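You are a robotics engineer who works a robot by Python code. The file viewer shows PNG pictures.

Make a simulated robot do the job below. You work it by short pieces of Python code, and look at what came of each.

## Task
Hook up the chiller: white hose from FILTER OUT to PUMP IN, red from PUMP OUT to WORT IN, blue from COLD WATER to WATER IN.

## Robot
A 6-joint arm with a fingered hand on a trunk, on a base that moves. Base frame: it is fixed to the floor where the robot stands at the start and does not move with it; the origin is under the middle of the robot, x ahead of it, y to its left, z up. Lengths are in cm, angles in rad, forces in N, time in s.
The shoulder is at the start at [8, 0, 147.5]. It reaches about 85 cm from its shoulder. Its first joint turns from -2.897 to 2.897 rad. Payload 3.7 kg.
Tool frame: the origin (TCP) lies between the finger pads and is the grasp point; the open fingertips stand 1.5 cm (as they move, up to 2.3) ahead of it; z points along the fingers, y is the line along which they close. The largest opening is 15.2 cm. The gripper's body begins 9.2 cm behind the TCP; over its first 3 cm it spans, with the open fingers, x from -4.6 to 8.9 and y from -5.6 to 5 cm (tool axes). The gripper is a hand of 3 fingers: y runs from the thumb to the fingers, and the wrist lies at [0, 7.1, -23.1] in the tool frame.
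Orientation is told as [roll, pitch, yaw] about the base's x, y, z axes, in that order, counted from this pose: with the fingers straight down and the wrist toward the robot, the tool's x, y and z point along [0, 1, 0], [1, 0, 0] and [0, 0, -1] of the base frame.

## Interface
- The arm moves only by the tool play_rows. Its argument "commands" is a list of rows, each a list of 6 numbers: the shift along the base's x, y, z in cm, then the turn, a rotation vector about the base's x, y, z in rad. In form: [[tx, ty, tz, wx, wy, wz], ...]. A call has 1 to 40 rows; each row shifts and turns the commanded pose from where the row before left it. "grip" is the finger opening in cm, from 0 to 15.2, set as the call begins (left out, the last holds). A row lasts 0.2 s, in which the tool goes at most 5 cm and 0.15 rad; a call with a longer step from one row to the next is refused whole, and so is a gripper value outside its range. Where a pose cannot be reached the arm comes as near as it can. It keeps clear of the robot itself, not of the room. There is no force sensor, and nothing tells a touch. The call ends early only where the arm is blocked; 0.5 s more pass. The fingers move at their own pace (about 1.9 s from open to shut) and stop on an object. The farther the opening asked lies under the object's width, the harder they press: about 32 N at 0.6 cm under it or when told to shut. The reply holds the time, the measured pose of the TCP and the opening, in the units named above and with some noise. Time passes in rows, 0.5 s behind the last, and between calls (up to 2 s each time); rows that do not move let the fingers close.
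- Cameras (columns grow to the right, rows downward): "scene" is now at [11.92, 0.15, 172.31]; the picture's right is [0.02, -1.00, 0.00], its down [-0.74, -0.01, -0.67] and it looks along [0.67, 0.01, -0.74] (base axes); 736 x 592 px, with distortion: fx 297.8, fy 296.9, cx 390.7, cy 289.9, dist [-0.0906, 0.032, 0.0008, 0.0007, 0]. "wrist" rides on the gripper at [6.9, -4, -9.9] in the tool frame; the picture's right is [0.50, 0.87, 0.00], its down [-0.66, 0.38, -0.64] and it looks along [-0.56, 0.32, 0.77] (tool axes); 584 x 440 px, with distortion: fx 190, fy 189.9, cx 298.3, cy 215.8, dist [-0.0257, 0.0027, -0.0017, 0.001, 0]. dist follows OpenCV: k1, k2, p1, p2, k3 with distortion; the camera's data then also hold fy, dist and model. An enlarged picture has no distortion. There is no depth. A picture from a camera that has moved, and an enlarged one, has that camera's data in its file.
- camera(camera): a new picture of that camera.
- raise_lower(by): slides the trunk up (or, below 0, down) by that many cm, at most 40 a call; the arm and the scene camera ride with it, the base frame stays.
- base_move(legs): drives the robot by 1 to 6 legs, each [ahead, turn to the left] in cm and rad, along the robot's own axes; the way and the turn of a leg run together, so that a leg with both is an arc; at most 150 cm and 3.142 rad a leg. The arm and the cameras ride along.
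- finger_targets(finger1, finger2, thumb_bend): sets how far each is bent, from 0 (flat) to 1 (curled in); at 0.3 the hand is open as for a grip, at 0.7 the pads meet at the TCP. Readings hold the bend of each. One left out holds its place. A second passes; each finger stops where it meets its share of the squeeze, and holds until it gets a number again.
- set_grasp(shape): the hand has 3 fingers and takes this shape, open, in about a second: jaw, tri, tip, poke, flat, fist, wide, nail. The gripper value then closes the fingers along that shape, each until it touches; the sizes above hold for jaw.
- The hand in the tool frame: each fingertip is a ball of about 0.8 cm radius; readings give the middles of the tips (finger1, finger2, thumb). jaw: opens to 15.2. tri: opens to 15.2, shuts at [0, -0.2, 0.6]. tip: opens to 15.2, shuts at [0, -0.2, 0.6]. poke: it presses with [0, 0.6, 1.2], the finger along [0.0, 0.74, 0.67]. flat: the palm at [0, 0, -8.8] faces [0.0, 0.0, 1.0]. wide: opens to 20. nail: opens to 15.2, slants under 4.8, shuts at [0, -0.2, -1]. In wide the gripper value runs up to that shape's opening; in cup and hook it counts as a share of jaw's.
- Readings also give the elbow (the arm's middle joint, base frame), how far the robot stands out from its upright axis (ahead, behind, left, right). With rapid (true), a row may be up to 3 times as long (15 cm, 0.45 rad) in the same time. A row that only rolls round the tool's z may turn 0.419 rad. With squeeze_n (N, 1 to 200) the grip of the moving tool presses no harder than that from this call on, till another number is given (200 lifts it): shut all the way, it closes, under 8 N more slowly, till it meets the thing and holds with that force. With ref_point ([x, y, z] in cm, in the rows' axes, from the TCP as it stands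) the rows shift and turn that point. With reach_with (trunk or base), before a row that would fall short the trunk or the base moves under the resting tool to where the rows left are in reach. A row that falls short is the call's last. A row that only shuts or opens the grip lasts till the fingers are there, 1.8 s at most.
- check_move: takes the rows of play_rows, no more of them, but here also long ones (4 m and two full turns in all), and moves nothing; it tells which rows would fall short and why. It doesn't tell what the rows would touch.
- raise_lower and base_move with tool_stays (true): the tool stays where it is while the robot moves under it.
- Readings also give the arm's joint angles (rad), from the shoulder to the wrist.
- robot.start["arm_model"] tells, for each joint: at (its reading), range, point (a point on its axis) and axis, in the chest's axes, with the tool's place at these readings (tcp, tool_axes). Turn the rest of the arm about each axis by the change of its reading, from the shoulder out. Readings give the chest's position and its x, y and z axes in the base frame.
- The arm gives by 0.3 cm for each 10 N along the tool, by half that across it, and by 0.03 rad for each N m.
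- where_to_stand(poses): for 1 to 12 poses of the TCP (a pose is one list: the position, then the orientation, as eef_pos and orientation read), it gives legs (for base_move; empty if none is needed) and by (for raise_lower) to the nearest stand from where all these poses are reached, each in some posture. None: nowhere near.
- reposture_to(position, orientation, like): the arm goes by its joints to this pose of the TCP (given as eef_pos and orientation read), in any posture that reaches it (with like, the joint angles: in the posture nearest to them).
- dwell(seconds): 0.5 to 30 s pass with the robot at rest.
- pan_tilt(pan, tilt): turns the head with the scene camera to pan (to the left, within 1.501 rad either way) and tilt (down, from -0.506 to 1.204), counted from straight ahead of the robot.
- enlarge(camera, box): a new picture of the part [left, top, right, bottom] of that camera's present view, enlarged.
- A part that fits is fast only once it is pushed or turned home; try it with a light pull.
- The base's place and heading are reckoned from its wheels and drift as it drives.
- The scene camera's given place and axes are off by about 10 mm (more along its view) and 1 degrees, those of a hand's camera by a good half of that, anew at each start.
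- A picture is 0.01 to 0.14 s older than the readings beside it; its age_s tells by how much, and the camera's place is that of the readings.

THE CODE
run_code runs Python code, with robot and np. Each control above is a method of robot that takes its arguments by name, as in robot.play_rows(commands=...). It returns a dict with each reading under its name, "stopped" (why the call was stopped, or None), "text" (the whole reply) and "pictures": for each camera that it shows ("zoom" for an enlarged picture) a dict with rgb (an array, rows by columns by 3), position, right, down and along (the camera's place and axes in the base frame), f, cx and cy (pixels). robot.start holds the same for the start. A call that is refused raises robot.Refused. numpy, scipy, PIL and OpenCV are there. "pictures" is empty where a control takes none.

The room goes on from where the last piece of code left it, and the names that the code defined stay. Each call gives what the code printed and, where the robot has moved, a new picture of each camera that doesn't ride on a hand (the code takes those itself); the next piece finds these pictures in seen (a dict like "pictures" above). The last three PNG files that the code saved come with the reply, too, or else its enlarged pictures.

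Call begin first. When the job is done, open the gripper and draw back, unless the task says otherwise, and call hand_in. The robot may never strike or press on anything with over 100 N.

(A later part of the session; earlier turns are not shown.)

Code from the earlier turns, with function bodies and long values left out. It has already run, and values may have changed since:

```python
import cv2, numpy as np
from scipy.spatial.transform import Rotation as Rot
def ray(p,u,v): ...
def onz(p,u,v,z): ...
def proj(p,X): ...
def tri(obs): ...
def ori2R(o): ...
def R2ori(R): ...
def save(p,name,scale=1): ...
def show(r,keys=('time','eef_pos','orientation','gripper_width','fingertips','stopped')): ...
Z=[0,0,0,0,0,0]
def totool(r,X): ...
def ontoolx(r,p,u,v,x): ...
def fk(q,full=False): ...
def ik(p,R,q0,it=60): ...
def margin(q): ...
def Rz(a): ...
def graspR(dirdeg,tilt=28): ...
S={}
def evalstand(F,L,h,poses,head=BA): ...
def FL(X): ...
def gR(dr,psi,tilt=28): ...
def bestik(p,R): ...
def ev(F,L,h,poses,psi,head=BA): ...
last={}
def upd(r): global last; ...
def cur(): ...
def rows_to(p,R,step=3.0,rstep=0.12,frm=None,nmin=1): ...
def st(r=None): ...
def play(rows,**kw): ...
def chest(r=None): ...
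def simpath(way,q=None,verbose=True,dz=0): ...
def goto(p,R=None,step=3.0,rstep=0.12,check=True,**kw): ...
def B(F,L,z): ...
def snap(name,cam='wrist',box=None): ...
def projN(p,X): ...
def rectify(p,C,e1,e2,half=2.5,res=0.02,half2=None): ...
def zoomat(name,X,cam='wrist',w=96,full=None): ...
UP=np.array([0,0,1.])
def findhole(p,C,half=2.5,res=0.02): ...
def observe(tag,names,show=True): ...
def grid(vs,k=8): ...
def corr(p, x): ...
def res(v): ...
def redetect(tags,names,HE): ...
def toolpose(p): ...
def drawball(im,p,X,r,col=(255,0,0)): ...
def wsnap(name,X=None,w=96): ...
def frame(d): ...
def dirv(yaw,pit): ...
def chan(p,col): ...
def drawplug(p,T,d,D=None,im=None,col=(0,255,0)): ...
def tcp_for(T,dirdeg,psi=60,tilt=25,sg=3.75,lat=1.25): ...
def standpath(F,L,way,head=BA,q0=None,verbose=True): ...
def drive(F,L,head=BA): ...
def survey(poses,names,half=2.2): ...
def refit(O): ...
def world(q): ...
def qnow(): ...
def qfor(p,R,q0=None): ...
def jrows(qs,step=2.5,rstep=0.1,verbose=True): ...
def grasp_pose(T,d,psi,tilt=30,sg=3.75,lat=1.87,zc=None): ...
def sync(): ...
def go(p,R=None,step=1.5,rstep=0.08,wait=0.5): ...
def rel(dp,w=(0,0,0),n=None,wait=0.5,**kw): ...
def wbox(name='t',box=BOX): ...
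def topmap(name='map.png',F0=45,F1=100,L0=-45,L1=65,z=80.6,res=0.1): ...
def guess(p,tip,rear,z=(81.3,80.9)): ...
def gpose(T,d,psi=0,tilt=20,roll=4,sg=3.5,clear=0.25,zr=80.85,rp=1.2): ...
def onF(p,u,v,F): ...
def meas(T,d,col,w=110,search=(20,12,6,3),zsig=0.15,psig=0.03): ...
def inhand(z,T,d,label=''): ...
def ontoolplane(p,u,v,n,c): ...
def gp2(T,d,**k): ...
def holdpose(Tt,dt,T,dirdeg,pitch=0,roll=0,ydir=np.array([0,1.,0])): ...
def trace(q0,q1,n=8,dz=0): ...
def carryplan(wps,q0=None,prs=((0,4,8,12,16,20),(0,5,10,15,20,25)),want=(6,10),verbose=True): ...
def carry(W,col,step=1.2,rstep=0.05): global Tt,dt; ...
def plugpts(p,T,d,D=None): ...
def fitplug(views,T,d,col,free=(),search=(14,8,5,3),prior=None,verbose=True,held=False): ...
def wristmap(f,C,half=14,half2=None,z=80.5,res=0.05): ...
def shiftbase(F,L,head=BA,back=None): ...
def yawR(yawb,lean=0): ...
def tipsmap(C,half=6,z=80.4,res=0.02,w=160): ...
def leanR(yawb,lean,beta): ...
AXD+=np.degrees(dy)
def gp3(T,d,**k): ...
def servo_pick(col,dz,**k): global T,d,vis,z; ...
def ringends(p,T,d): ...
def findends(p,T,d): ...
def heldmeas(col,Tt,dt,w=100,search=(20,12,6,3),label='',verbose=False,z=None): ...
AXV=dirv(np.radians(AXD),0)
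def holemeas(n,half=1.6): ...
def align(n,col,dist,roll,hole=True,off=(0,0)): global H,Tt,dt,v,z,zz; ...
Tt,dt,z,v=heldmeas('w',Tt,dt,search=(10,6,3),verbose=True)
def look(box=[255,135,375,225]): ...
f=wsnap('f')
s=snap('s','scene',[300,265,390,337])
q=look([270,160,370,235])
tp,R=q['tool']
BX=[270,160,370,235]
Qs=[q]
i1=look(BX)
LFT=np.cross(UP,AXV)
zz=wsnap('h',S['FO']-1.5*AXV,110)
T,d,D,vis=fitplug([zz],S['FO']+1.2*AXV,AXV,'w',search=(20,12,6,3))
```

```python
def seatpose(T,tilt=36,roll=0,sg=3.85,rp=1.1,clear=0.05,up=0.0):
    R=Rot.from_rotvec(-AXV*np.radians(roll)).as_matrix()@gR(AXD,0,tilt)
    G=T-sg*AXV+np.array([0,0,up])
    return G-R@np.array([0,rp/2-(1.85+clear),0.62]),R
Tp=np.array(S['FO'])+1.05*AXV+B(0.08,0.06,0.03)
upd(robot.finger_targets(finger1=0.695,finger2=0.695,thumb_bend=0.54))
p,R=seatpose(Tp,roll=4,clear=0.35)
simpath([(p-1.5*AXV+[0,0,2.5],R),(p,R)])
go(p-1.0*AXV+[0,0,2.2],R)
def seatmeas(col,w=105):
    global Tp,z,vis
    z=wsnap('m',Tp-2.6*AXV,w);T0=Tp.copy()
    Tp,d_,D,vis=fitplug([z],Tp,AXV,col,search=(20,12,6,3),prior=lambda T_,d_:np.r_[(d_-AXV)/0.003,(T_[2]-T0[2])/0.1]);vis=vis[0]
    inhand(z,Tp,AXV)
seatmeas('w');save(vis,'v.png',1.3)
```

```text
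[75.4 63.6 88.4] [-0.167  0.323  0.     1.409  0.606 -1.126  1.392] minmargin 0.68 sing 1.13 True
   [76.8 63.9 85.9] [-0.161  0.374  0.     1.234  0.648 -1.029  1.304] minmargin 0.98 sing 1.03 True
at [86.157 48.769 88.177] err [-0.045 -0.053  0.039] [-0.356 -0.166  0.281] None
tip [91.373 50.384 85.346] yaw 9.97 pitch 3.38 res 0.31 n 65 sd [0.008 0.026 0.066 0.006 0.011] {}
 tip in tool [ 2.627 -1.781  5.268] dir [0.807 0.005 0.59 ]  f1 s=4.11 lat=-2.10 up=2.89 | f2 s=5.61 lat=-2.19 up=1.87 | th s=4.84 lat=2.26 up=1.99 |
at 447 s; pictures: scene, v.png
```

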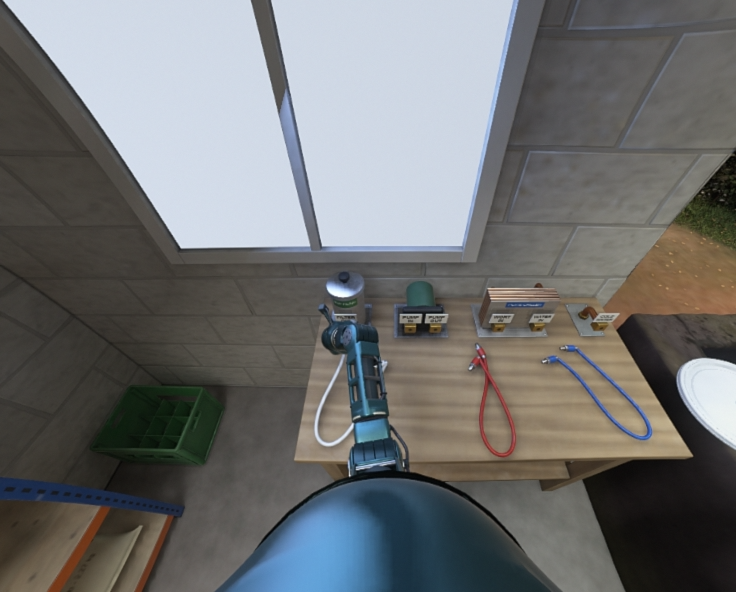

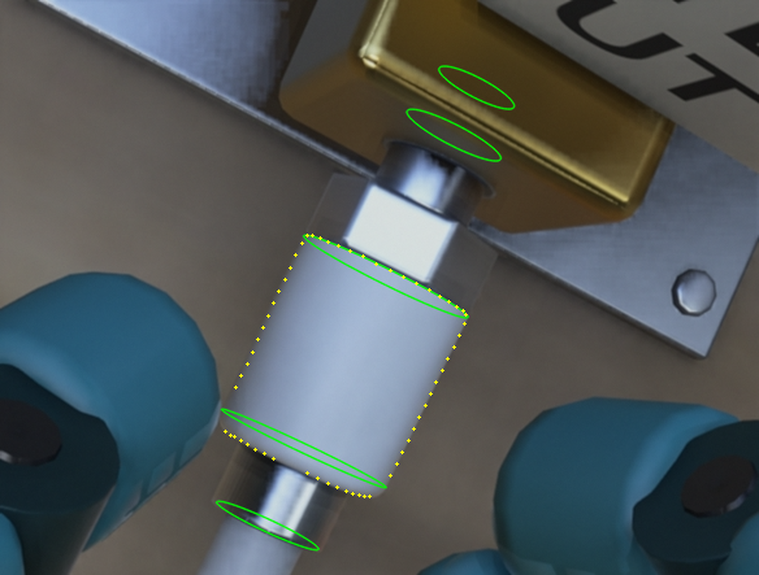

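```python
REF=z;refpose=z['tool']
p,R=seatpose(Tp+[0,0,-0.2],roll=4,clear=0.3);tp,Rc=z['tool']
rel(p-tp,Rot.from_matrix(R@Rc.T).as_rotvec());seatmeas('w')
rel(0.5*LFT,n=2)
upd(robot.finger_targets(thumb_bend=0.66));upd(robot.dwell(seconds=1))
Tt,dt=inhand(z,Tp,AXV)
BX2=[255,140,375,230]
Qs=[look(BX2)]
for i in range(3):
    rel(0.25*AXV,n=2);Qs.append(look(BX2))
save(grid([q['rgb'] for q in Qs],2),'v.png',1.2)
```

```text
tip [91.309 50.474 85.124] yaw 10.48 pitch 2.24 res 0.5 n 57 sd [0.006 0.026 0.072 0.006 0.013] {}
 tip in tool [ 3.163 -1.638  2.804] dir [ 0.808 -0.007  0.589]  f1 s=3.11 lat=-2.09 up=0.56 | f2 s=4.62 lat=-2.16 up=-0.46 | th s=3.79 lat=2.29 up=-0.29 |
 tip in tool [ 3.163 -1.638  2.804] dir [ 0.808 -0.007  0.589]  f1 s=2.89 lat=-2.23 up=0.54 | f2 s=4.76 lat=-2.32 up=-0.56 | th s=3.80 lat=0.72 up=-0.23 |
tip [91.377 50.99  85.246] eef [87.104 49.251 85.89 ] [[1.07, 0.64, 0.79], [-1.09, 0.68, 0.59], [-0.02, -2.34, 0.71]] None
tip [91.403 50.99  85.233] eef [87.27  49.271 85.8  ] [[1.17, 0.62, 0.58], [-1.09, 0.68, 0.59], [-0.02, -2.34, 0.71]] None
tip [91.307 51.012 85.293] eef [87.155 49.364 85.8  ] [[1.06, 0.6, 0.79], [-1.09, 0.55, 0.81], [0.03, -2.33, 1.05]] None
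tip [91.495 51.107 85.233] eef [87.269 49.373 85.86 ] [[1.19, 0.68, 0.7], [-1.1, 0.61, 0.83], [-0.01, -2.33, 1.0]] None
at 457 s; pictures: scene, v.png
```

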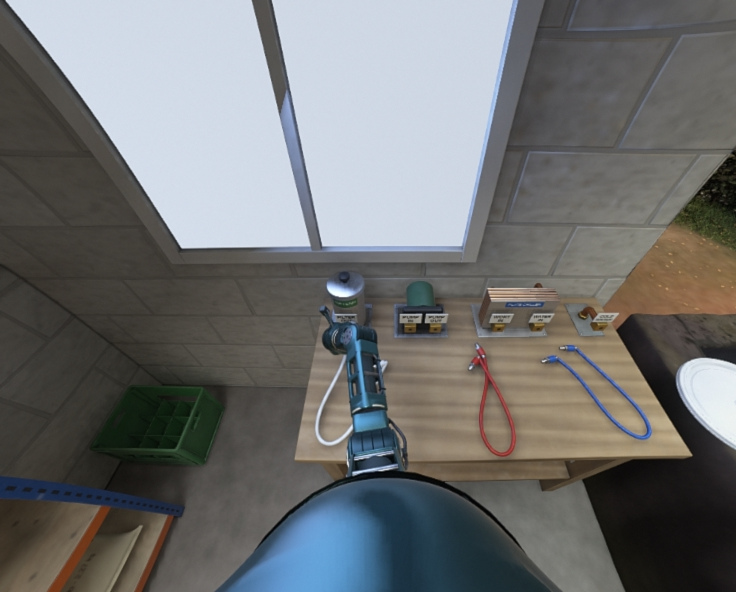

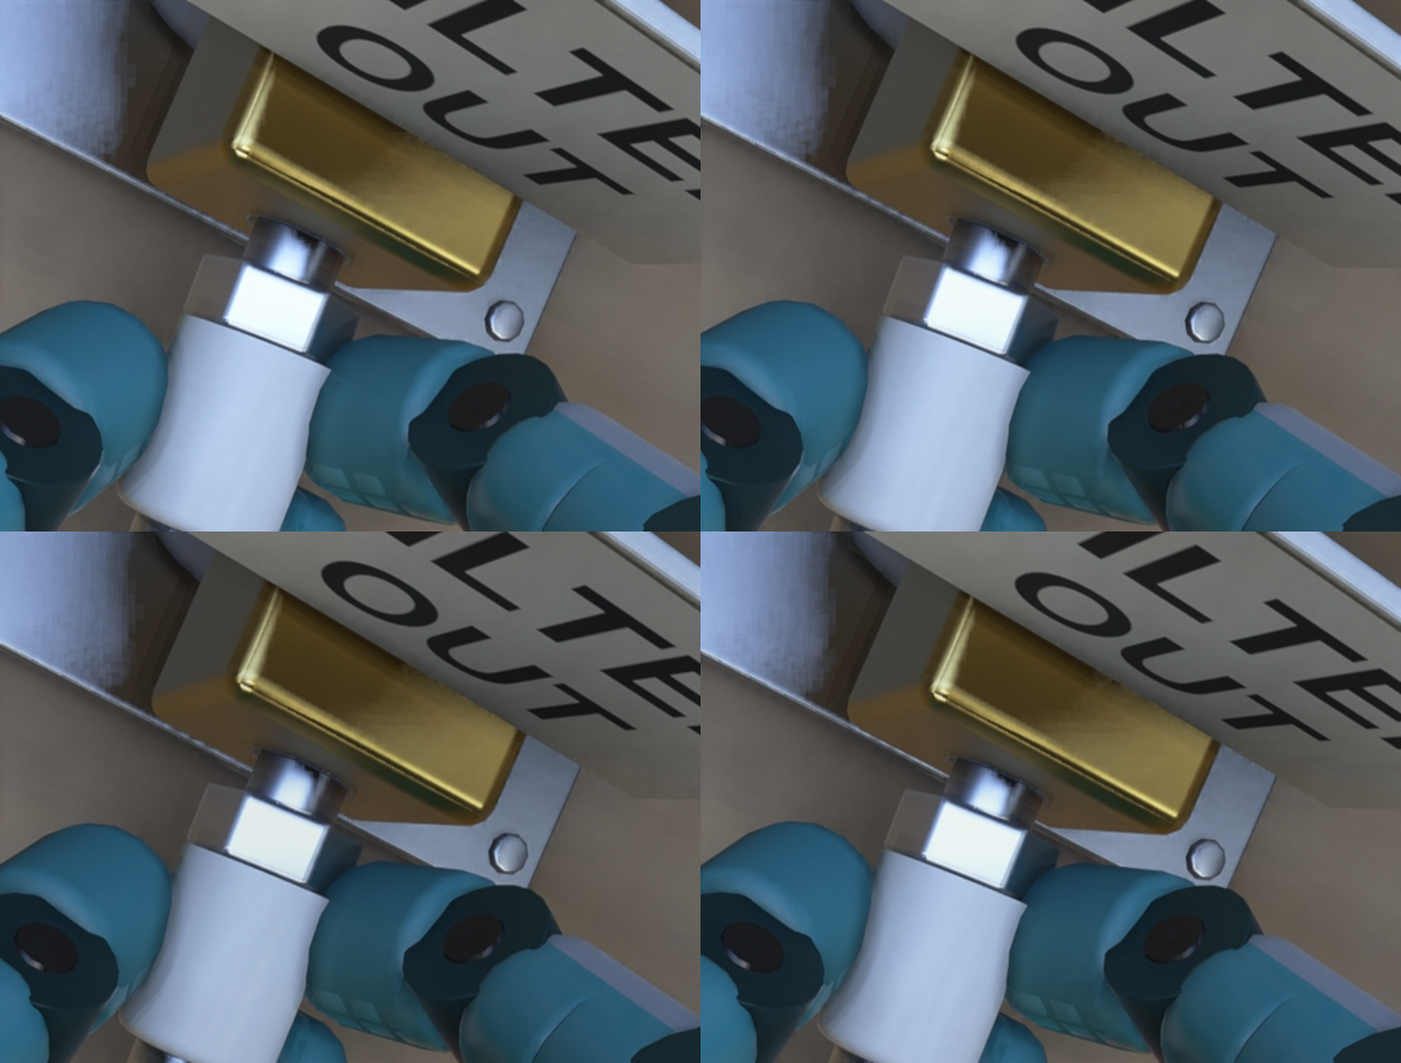

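```python
rel(-0.7*AXV,n=2);rel(0.35*LFT,n=2)
Qs=[look(BX2)]
rel(0.6*AXV,n=3);Qs.append(look(BX2))
rel(0.5*AXV,n=3);Qs.append(look(BX2))
rel(-1.05*AXV,n=3);Qs.append(look(BX2))
save(grid([q['rgb'] for q in Qs],2),'v.png',1.2)
```

```text
tip [91.498 51.007 85.237] eef [87.234 49.461 85.77 ] [[1.17, 0.72, 0.66], [-1.0, 0.58, 0.56], [-0.01, -2.39, 0.66]] None
tip [91.548 51.061 85.223] eef [87.232 49.502 85.83 ] [[1.23, 0.65, 0.79], [-1.09, 0.63, 0.87], [0.0, -2.25, 1.0]] None
tip [91.845 51.077 85.127] eef [87.652 49.353 85.68 ] [[1.16, 0.61, 0.61], [-1.01, 0.54, 0.51], [0.03, -2.32, 0.7]] None
tip [91.471 51.138 85.295] eef [87.44  49.474 85.8  ] [[1.19, 0.78, 0.72], [-1.16, 0.55, 0.65], [0.01, -2.27, 0.95]] None
at 464 s; pictures: scene, v.png
```

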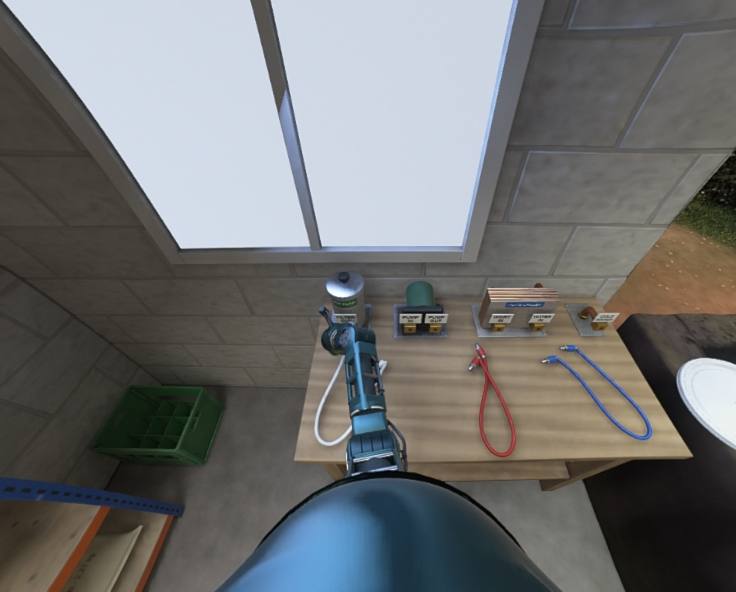

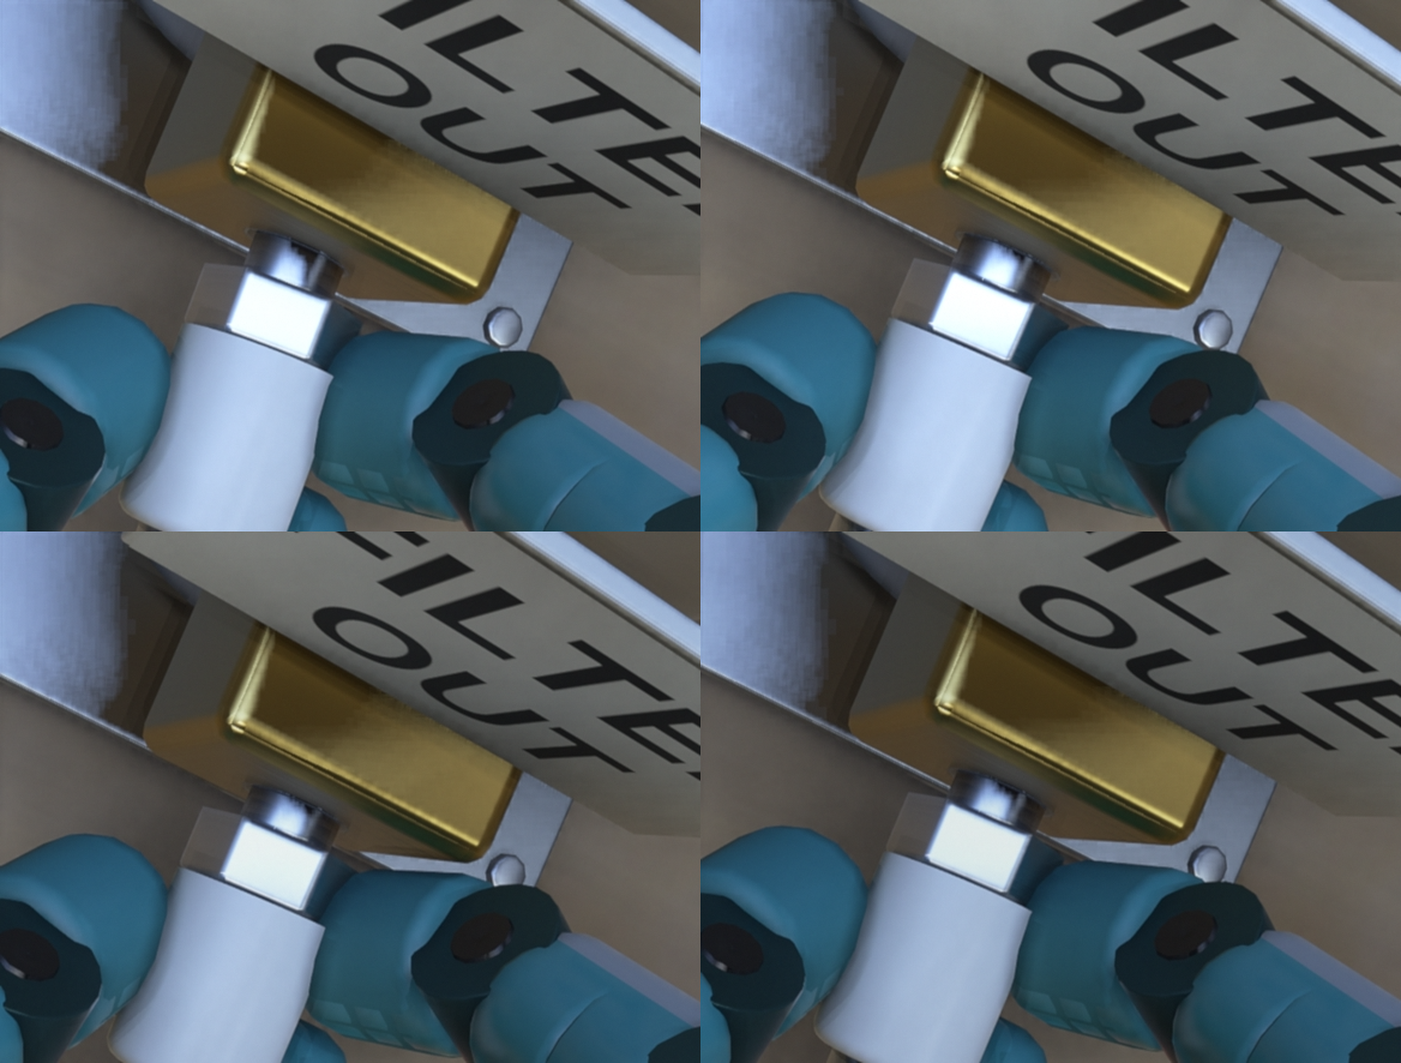

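```python
def seatheld(col,T0=None):
    z=wsnap('m',Tp-2.4*AXV,100)
    c0=Tp-0.6*AXV
    T,d,D,vis=fitplug([z],Tp if T0 is None else T0,dirv(np.radians(AXD+5),0),col,search=(25,12,6,3),held=True,prior=lambda T_,d_:np.r_[(T_[2]-85.3)/0.08,d_[2]/0.05,((T_-0.6*d_-c0)@LFT)/0.1])
    inhand(z,T,d);return T,d,z,vis[0]
T,d,z,vis=seatheld('w');save(vis,'v.png',1.3)
```

```text
tip [91.343 50.42  85.338] yaw 9.81 pitch -1.49 res 0.39 n 27 sd [0.008 0.045 0.086 0.013 0.015] {}
 tip in tool [ 3.061 -0.918  2.735] dir [0.79  0.002 0.613]  f1 s=2.71 lat=-1.67 up=0.56 | f2 s=4.61 lat=-1.54 up=-0.84 | th s=3.51 lat=1.31 up=-0.55 |
at 464 s; pictures: v.png
```

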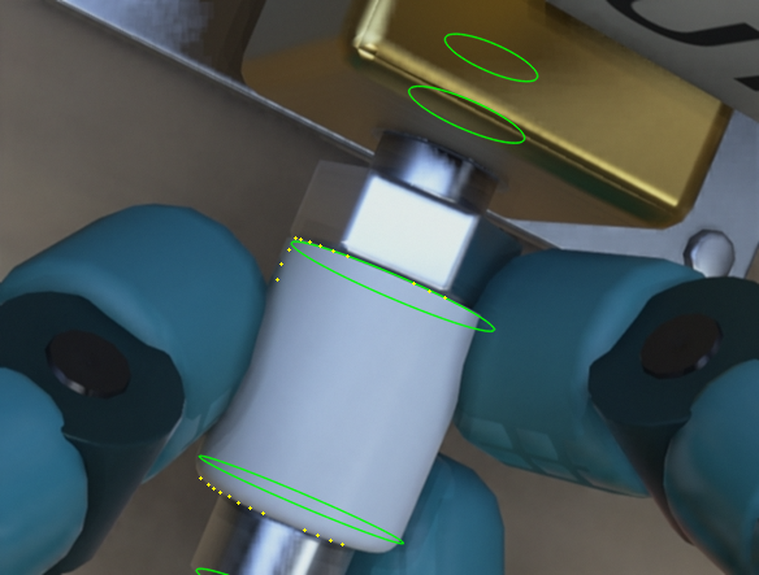

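```python
Qs=[look(BX2)];rel(-0.2*AXV);Qs.append(look(BX2))
rel(0.7*AXV,n=2);Qs.append(look(BX2));rel(-0.25*AXV-0.3*LFT)
upd(robot.finger_targets(thumb_bend=0.52));upd(robot.dwell(seconds=0.5))
rel(-0.5*LFT);rel([0,0,2.2]-1.0*AXV)
go(*refpose);z=wsnap('m',Tp-2.6*AXV,105)
def gapview(p,n):
    C=S[n]-1.6*AXV
    return rectify(p,C,-LFT,-AXV,2.6,0.012,3.6)
save(np.hstack([q['rgb'] for q in Qs]),'v.png');save(np.hstack([REF['rgb'],z['rgb']]),'w.png',1.3)
```

```text
tip [91.471 51.138 85.295] eef [87.44  49.474 85.8  ] [[1.19, 0.78, 0.72], [-1.16, 0.55, 0.65], [0.01, -2.27, 0.95]] None
tip [91.39  51.189 85.33 ] eef [87.176 49.584 85.66 ] [[1.28, 0.71, 0.77], [-1.16, 0.55, 0.65], [0.01, -2.06, 0.95]] None
tip [91.482 51.204 85.189] eef [87.338 49.635 85.61 ] [[1.16, 0.69, 0.74], [-1.12, 0.7, 0.65], [-0.02, -2.32, 1.05]] None
at [85.992 48.733 88.237] err [-0.166 -0.036  0.06 ] [ 0.105  0.106 -0.136] None
at 474 s; pictures: scene, v.png, w.png
```

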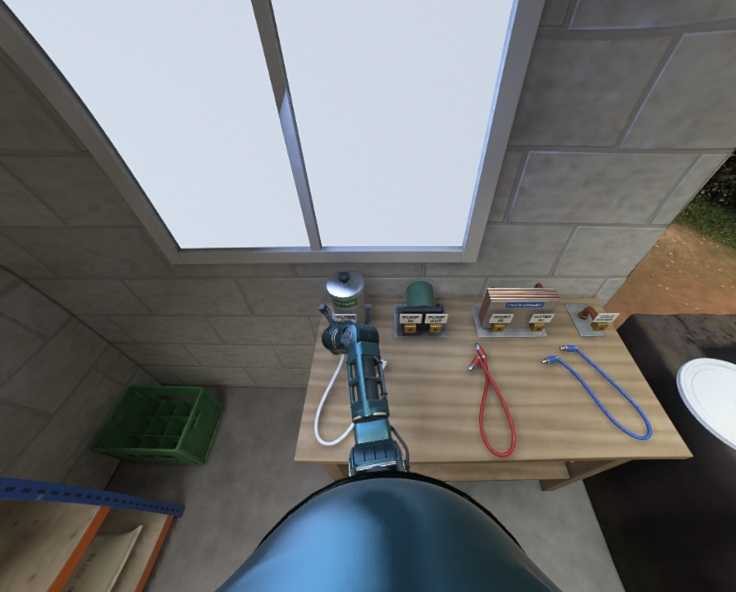

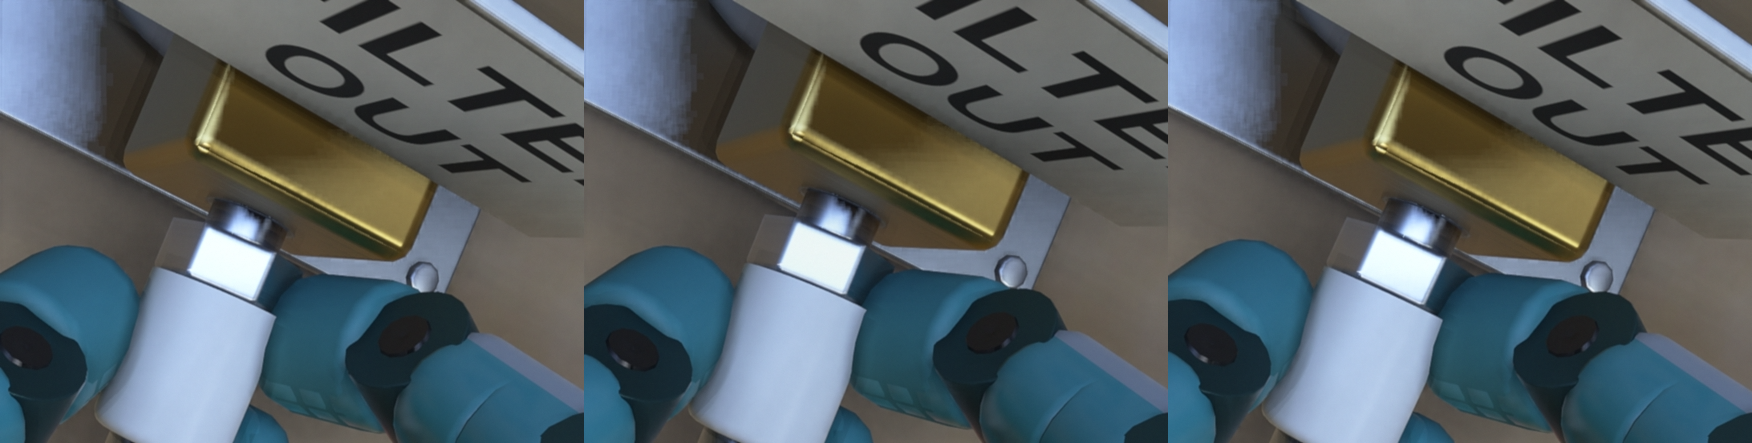

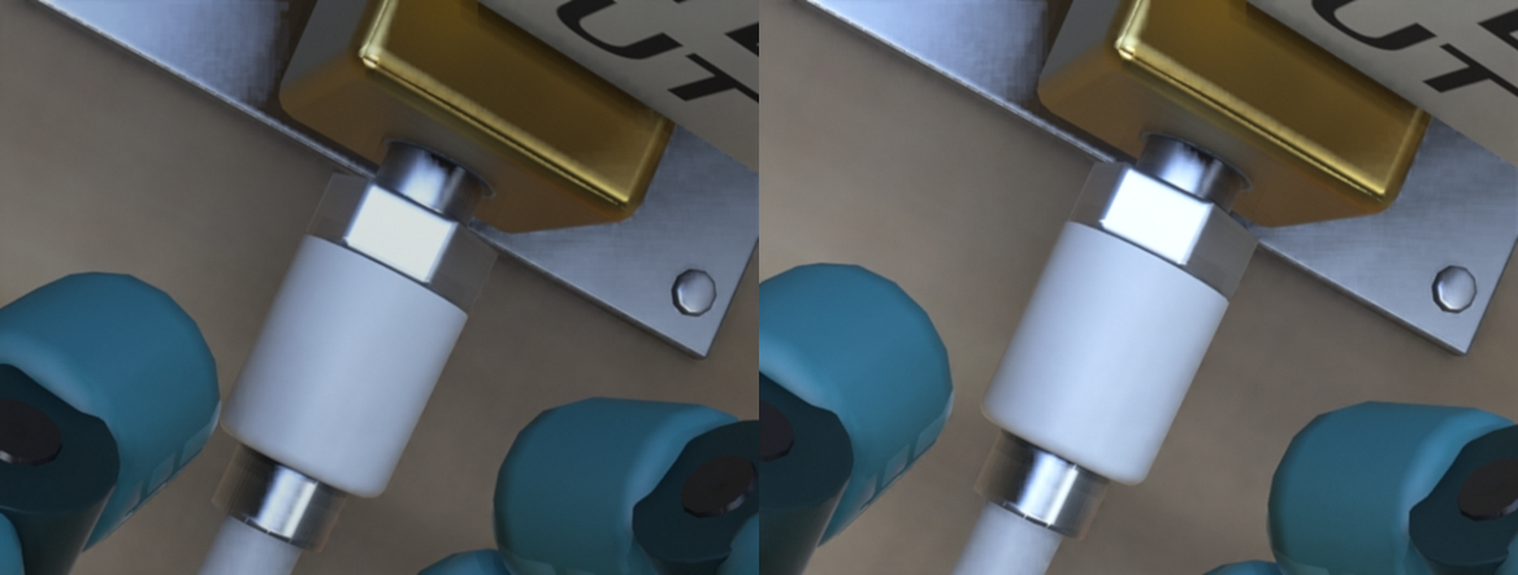

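```python
goto(B(80,44,93),gR(10.5,0,38));goto(B(74,36,93),gR(10.5,0,32));upd(robot.dwell(seconds=0.5))
f=wsnap('f');save(wristmap(f,B(76,40,0),16,16,z=80.8,res=0.04),'w.png');save(f,'v.png',1.3)
```

```text
at 477 s; pictures: scene, w.png, v.png
```

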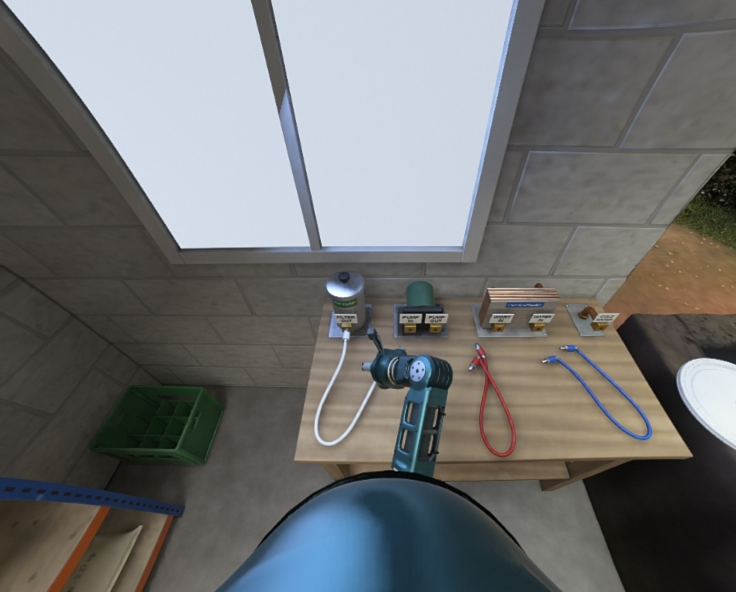

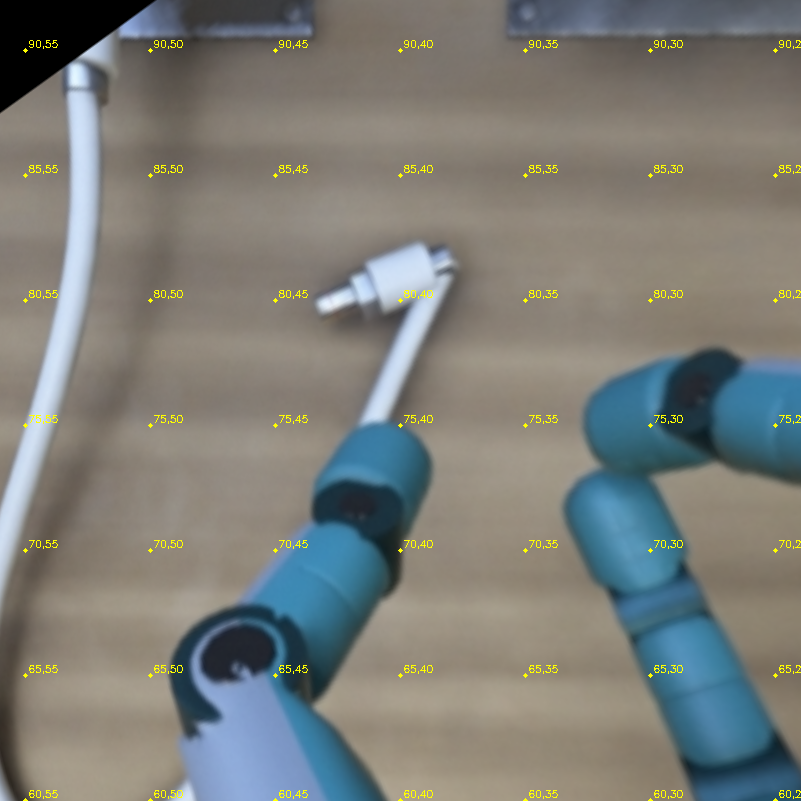

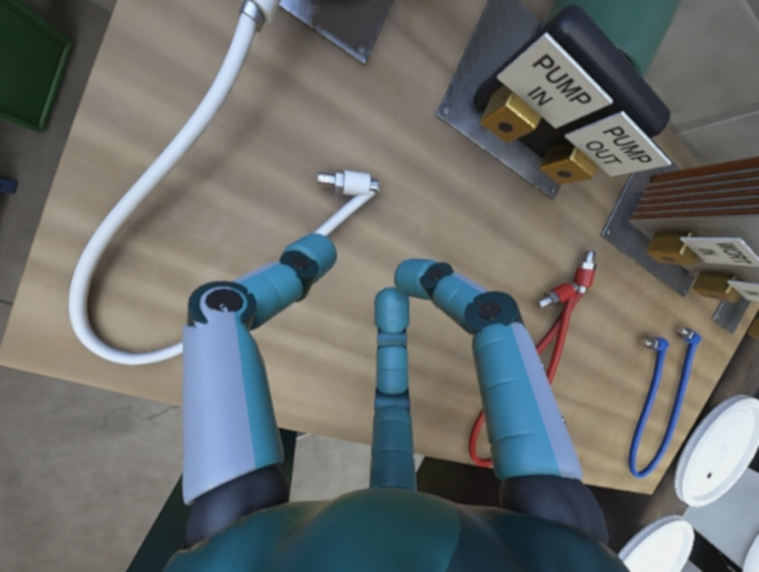

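```python
upd(robot.set_grasp(shape='nail'));play([Z]*3,grip=2.9)
HP=B(75.3,41.0,80.4);Rh=yawR(-113)
ph=HP+Rh@np.array([0,0.55,0]);ph[2]=84
print(FL(last['chest position']));simpath([(ph,Rh),(np.r_[ph[:2],79.6],Rh),(ph+B(4,-3,4),Rh)])
go(ph,Rh,step=1.5)
im,f=tipsmap(HP+B(2,0,0),half=7,w=220);save(np.hstack([im,cv2.resize(snap('t')['rgb'],(930,701))]),'w.png');st()
```

```text
[ 24.369  35.839 138.06 ]
   [66.4 53.5 84. ] [ 0.052  0.305  0.     1.417  0.651 -1.466  1.941] minmargin 0.4 sing 1.47 True
   [66.4 53.5 79.6] [ 0.052  0.315  0.     1.235  0.67  -1.33   1.834] minmargin 0.61 sing 1.33 True
   [70.9 51.3 88. ] [ 0.116  0.447  0.     1.342  0.663 -1.557  1.933] minmargin 0.45 sing 1.39 True
at [75.276 40.38  84.132] err [ 0.191 -0.114  0.132] [-0.254  0.055 -0.241] None
t 483.5 pos [66.7, 53.52, 84.02] ori [0.001, -0.006, -1.791] q [0.056, 0.314, 0.0, 1.41, 0.646, -1.468, 1.941] stopped None
at 483 s; pictures: scene, w.png
```

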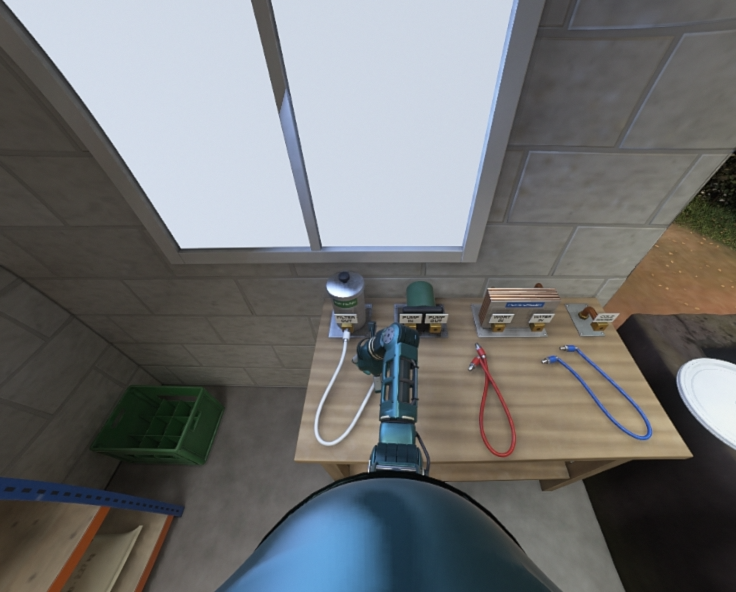

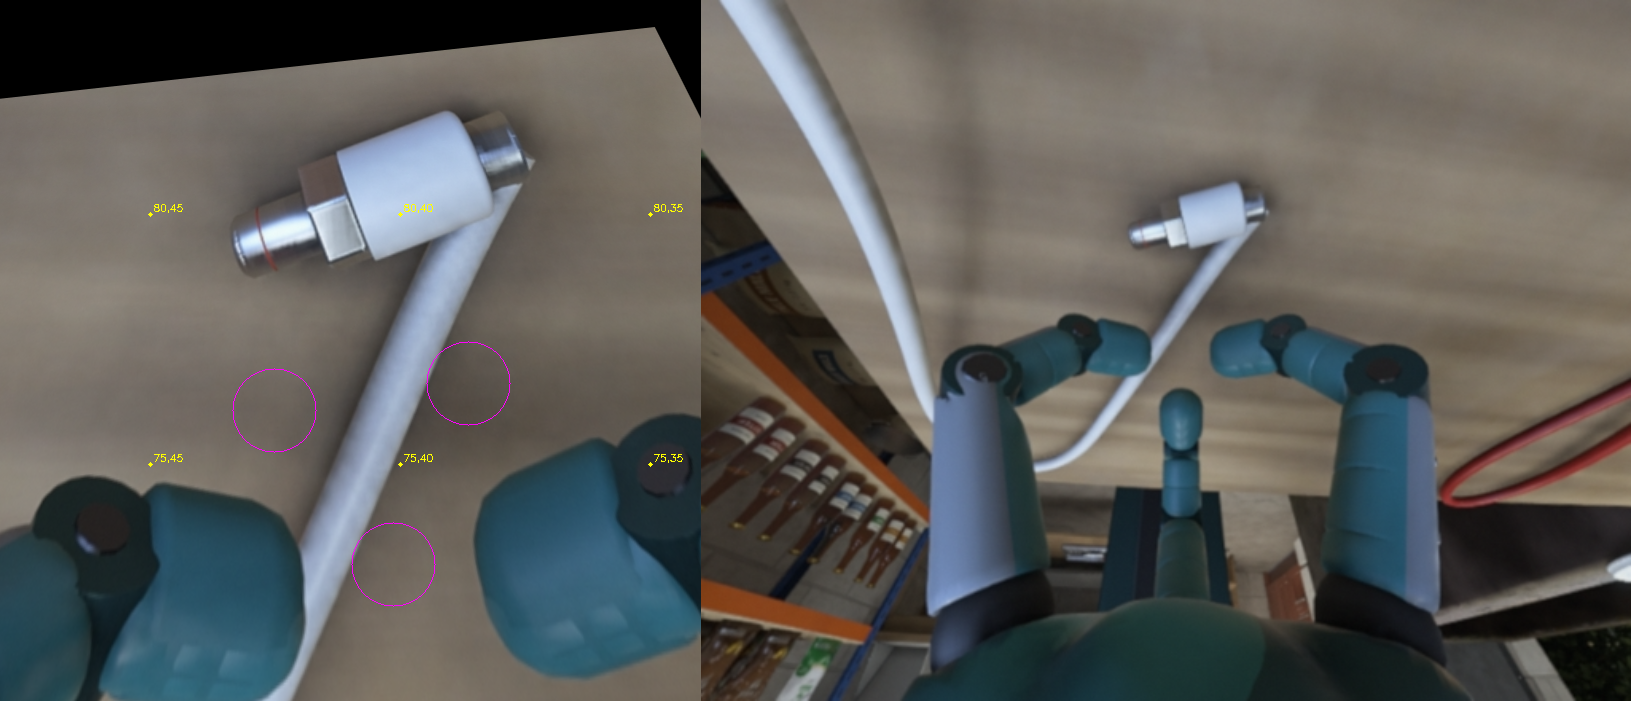

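```python
def naildown(shift):
    tp,R=sync();rel(shift+np.array([0,0,80.3-0.5*(tp[2]+last['eef_pos'][2])]))
    for i in range(3):
        rel([0,0,-0.3]);zz_=0.5*(sync()[0][2]+last['eef_pos'][2]);print(round(zz_,2))
        if zz_<79.88: break
    play([Z]*2,grip=0,squeeze_n=10);upd(robot.dwell(seconds=0.5));print(last['gripper_width'],last['fingertips'])
naildown(Rh@np.array([0,0.42,0]))
i1=wbox()['rgb']
rel([0,0,8.5],n=10);upd(robot.dwell(seconds=1.5));print(last['gripper_width'])
save(np.hstack([i1[:440],wbox()['rgb'][:440],snap('t')['rgb']]),'w.png')
```

```text
79.89
79.82
1.4 [[1.21, 0.73, -0.96], [-1.19, 0.76, -1.01], [-0.05, -1.55, -1.03]]
1.36
at 494 s; pictures: scene, w.png
```

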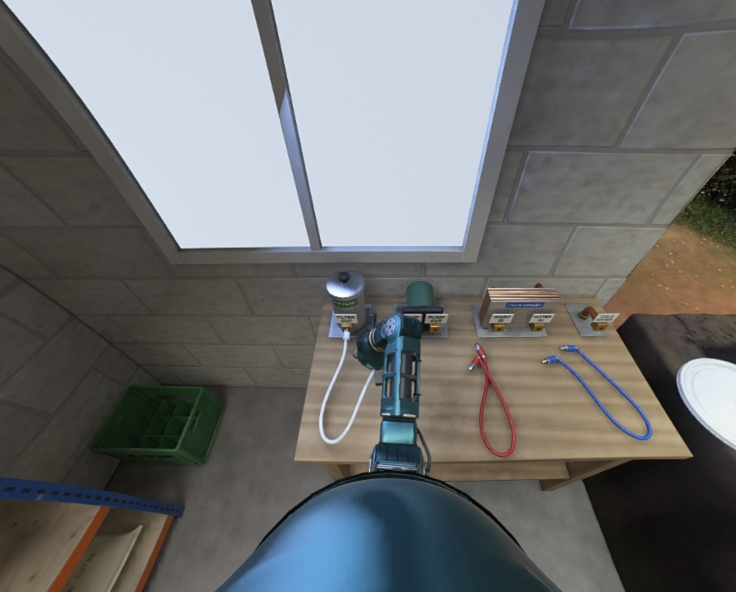

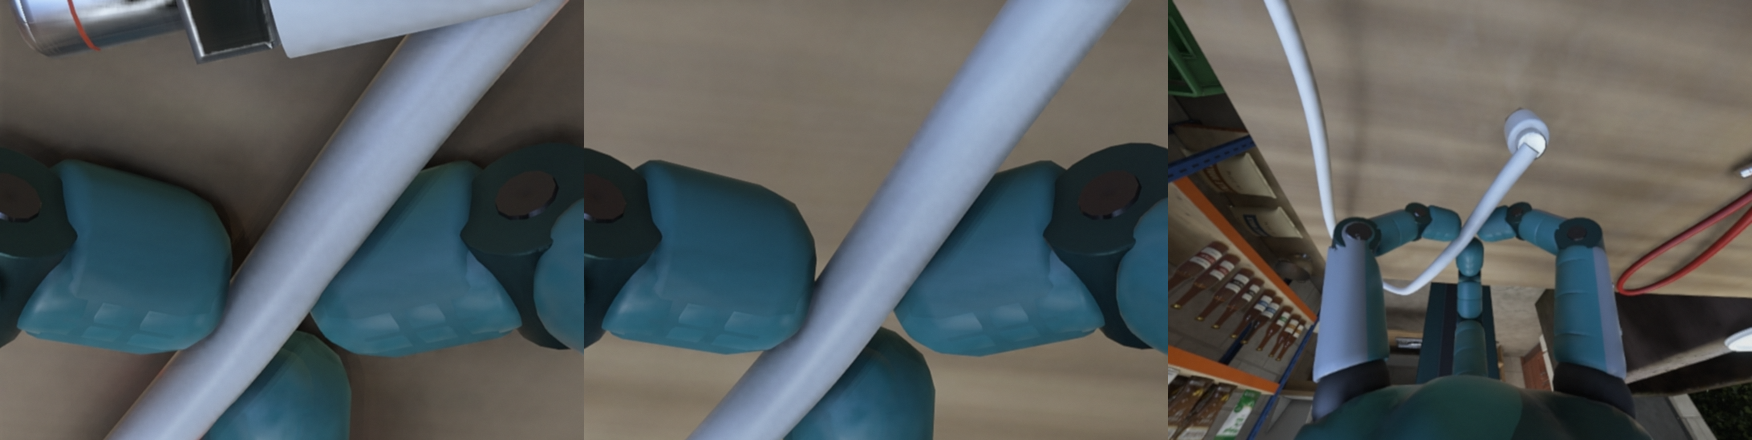

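```python
import inspect
print(st())
```

```text
t 493.7 pos [66.49, 53.0, 88.1] ori [0.001, -0.006, -1.791] q [0.065, 0.319, 0.0, 1.557, 0.646, -1.595, 2.025] stopped None
None
at 494 s; pictures: none, as the robot has not moved
```

```python
r=robot.camera(camera='wrist'); save(r['pictures']['wrist'],'w.png',2)
r=robot.camera(camera='scene'); save(r['pictures']['scene'],'s.png',2)
topmap()
```

```text
at 497 s; pictures: w.png, s.png, map.png
```

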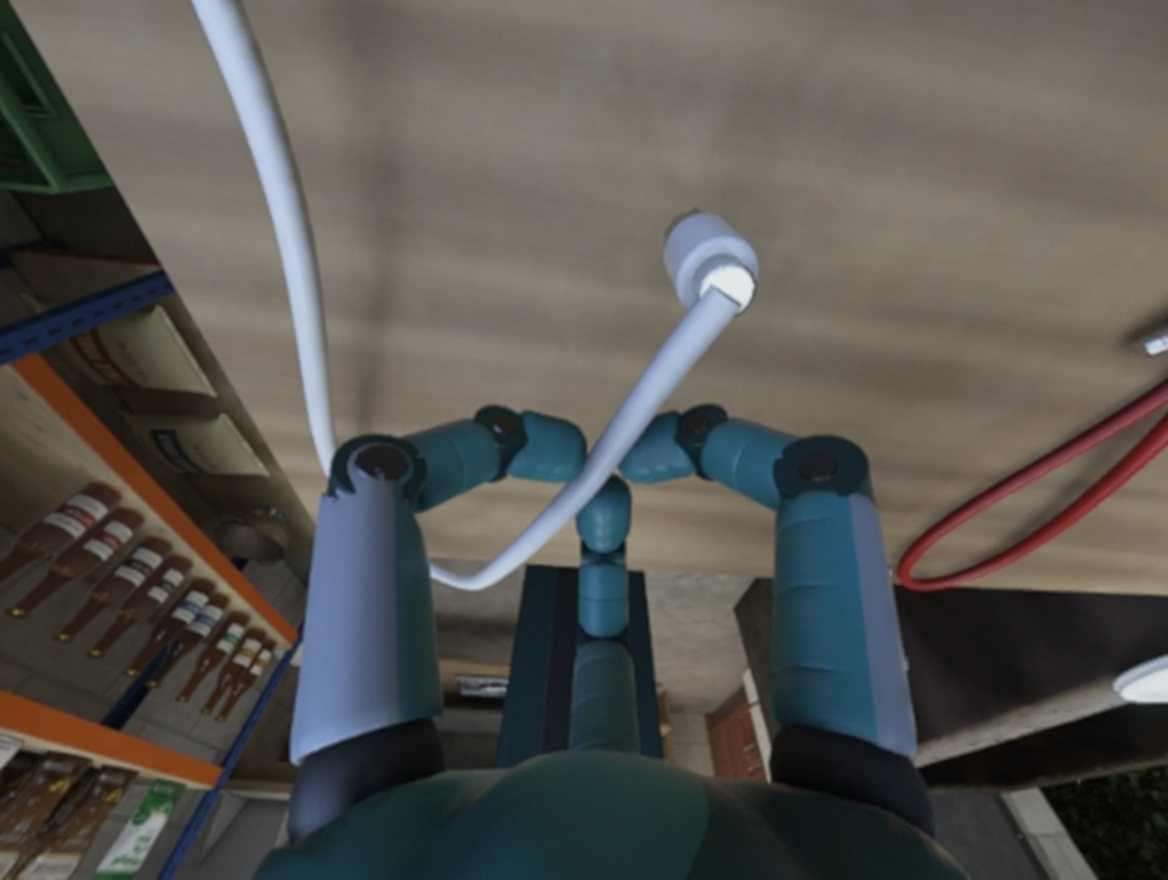

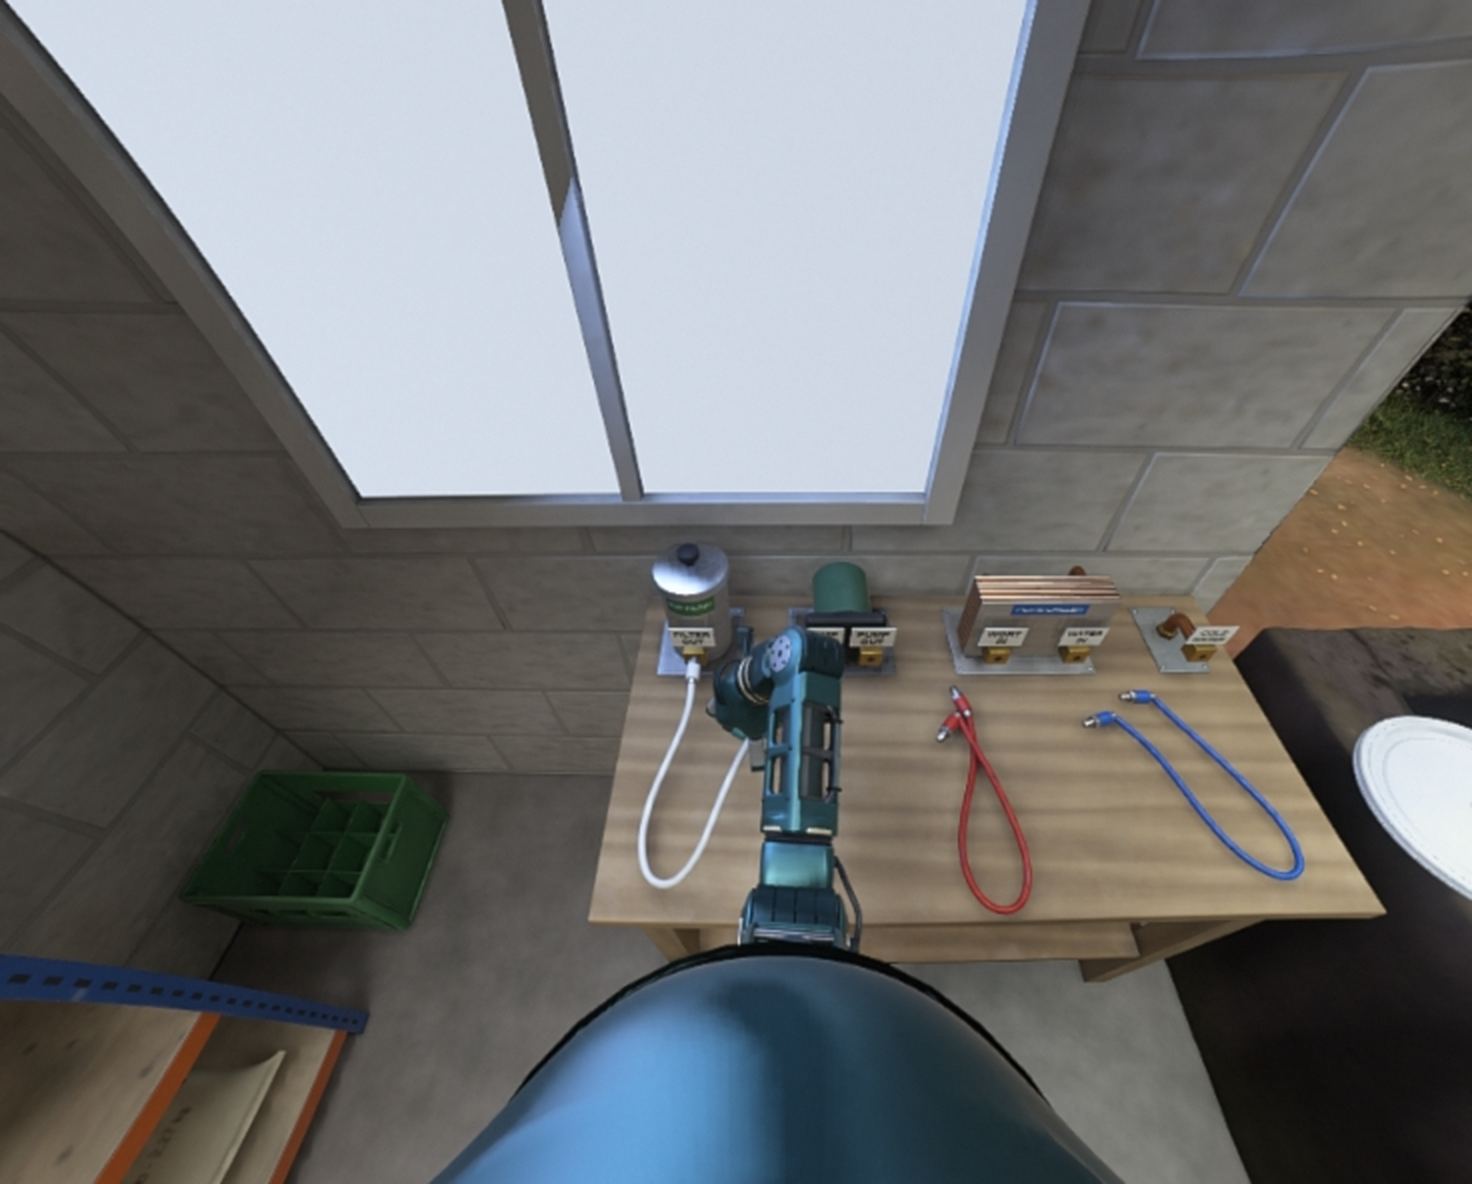

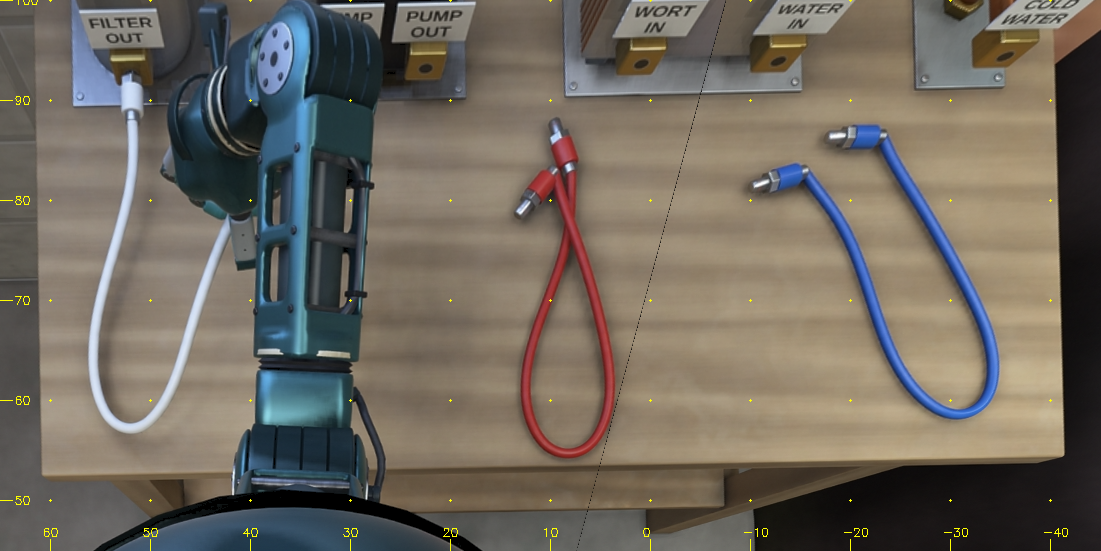

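```python
tp,R=sync();print(FL(tp))
go(B(77.5,37,88.2),R,step=0.6)
r=robot.camera(camera='wrist'); a=r['pictures']['wrist']; save(a,'w0.png',2)
rel([0,0,-2.0])
r=robot.camera(camera='wrist'); a=r['pictures']['wrist']; save(a,'w1.png',2)
st()
```

```text
[74.993 40.05  88.167]
at [77.619 37.127 88.167] err [ 0.119  0.127 -0.033] [ 0.05  -0.065  0.119] None
t 501.2 pos [69.54, 50.4, 86.16] ori [0.001, -0.006, -1.791] q [0.133, 0.398, 0.0, 1.356, 0.663, -1.539, 1.897] stopped None
at 501 s; pictures: scene, w0.png, w1.png
```

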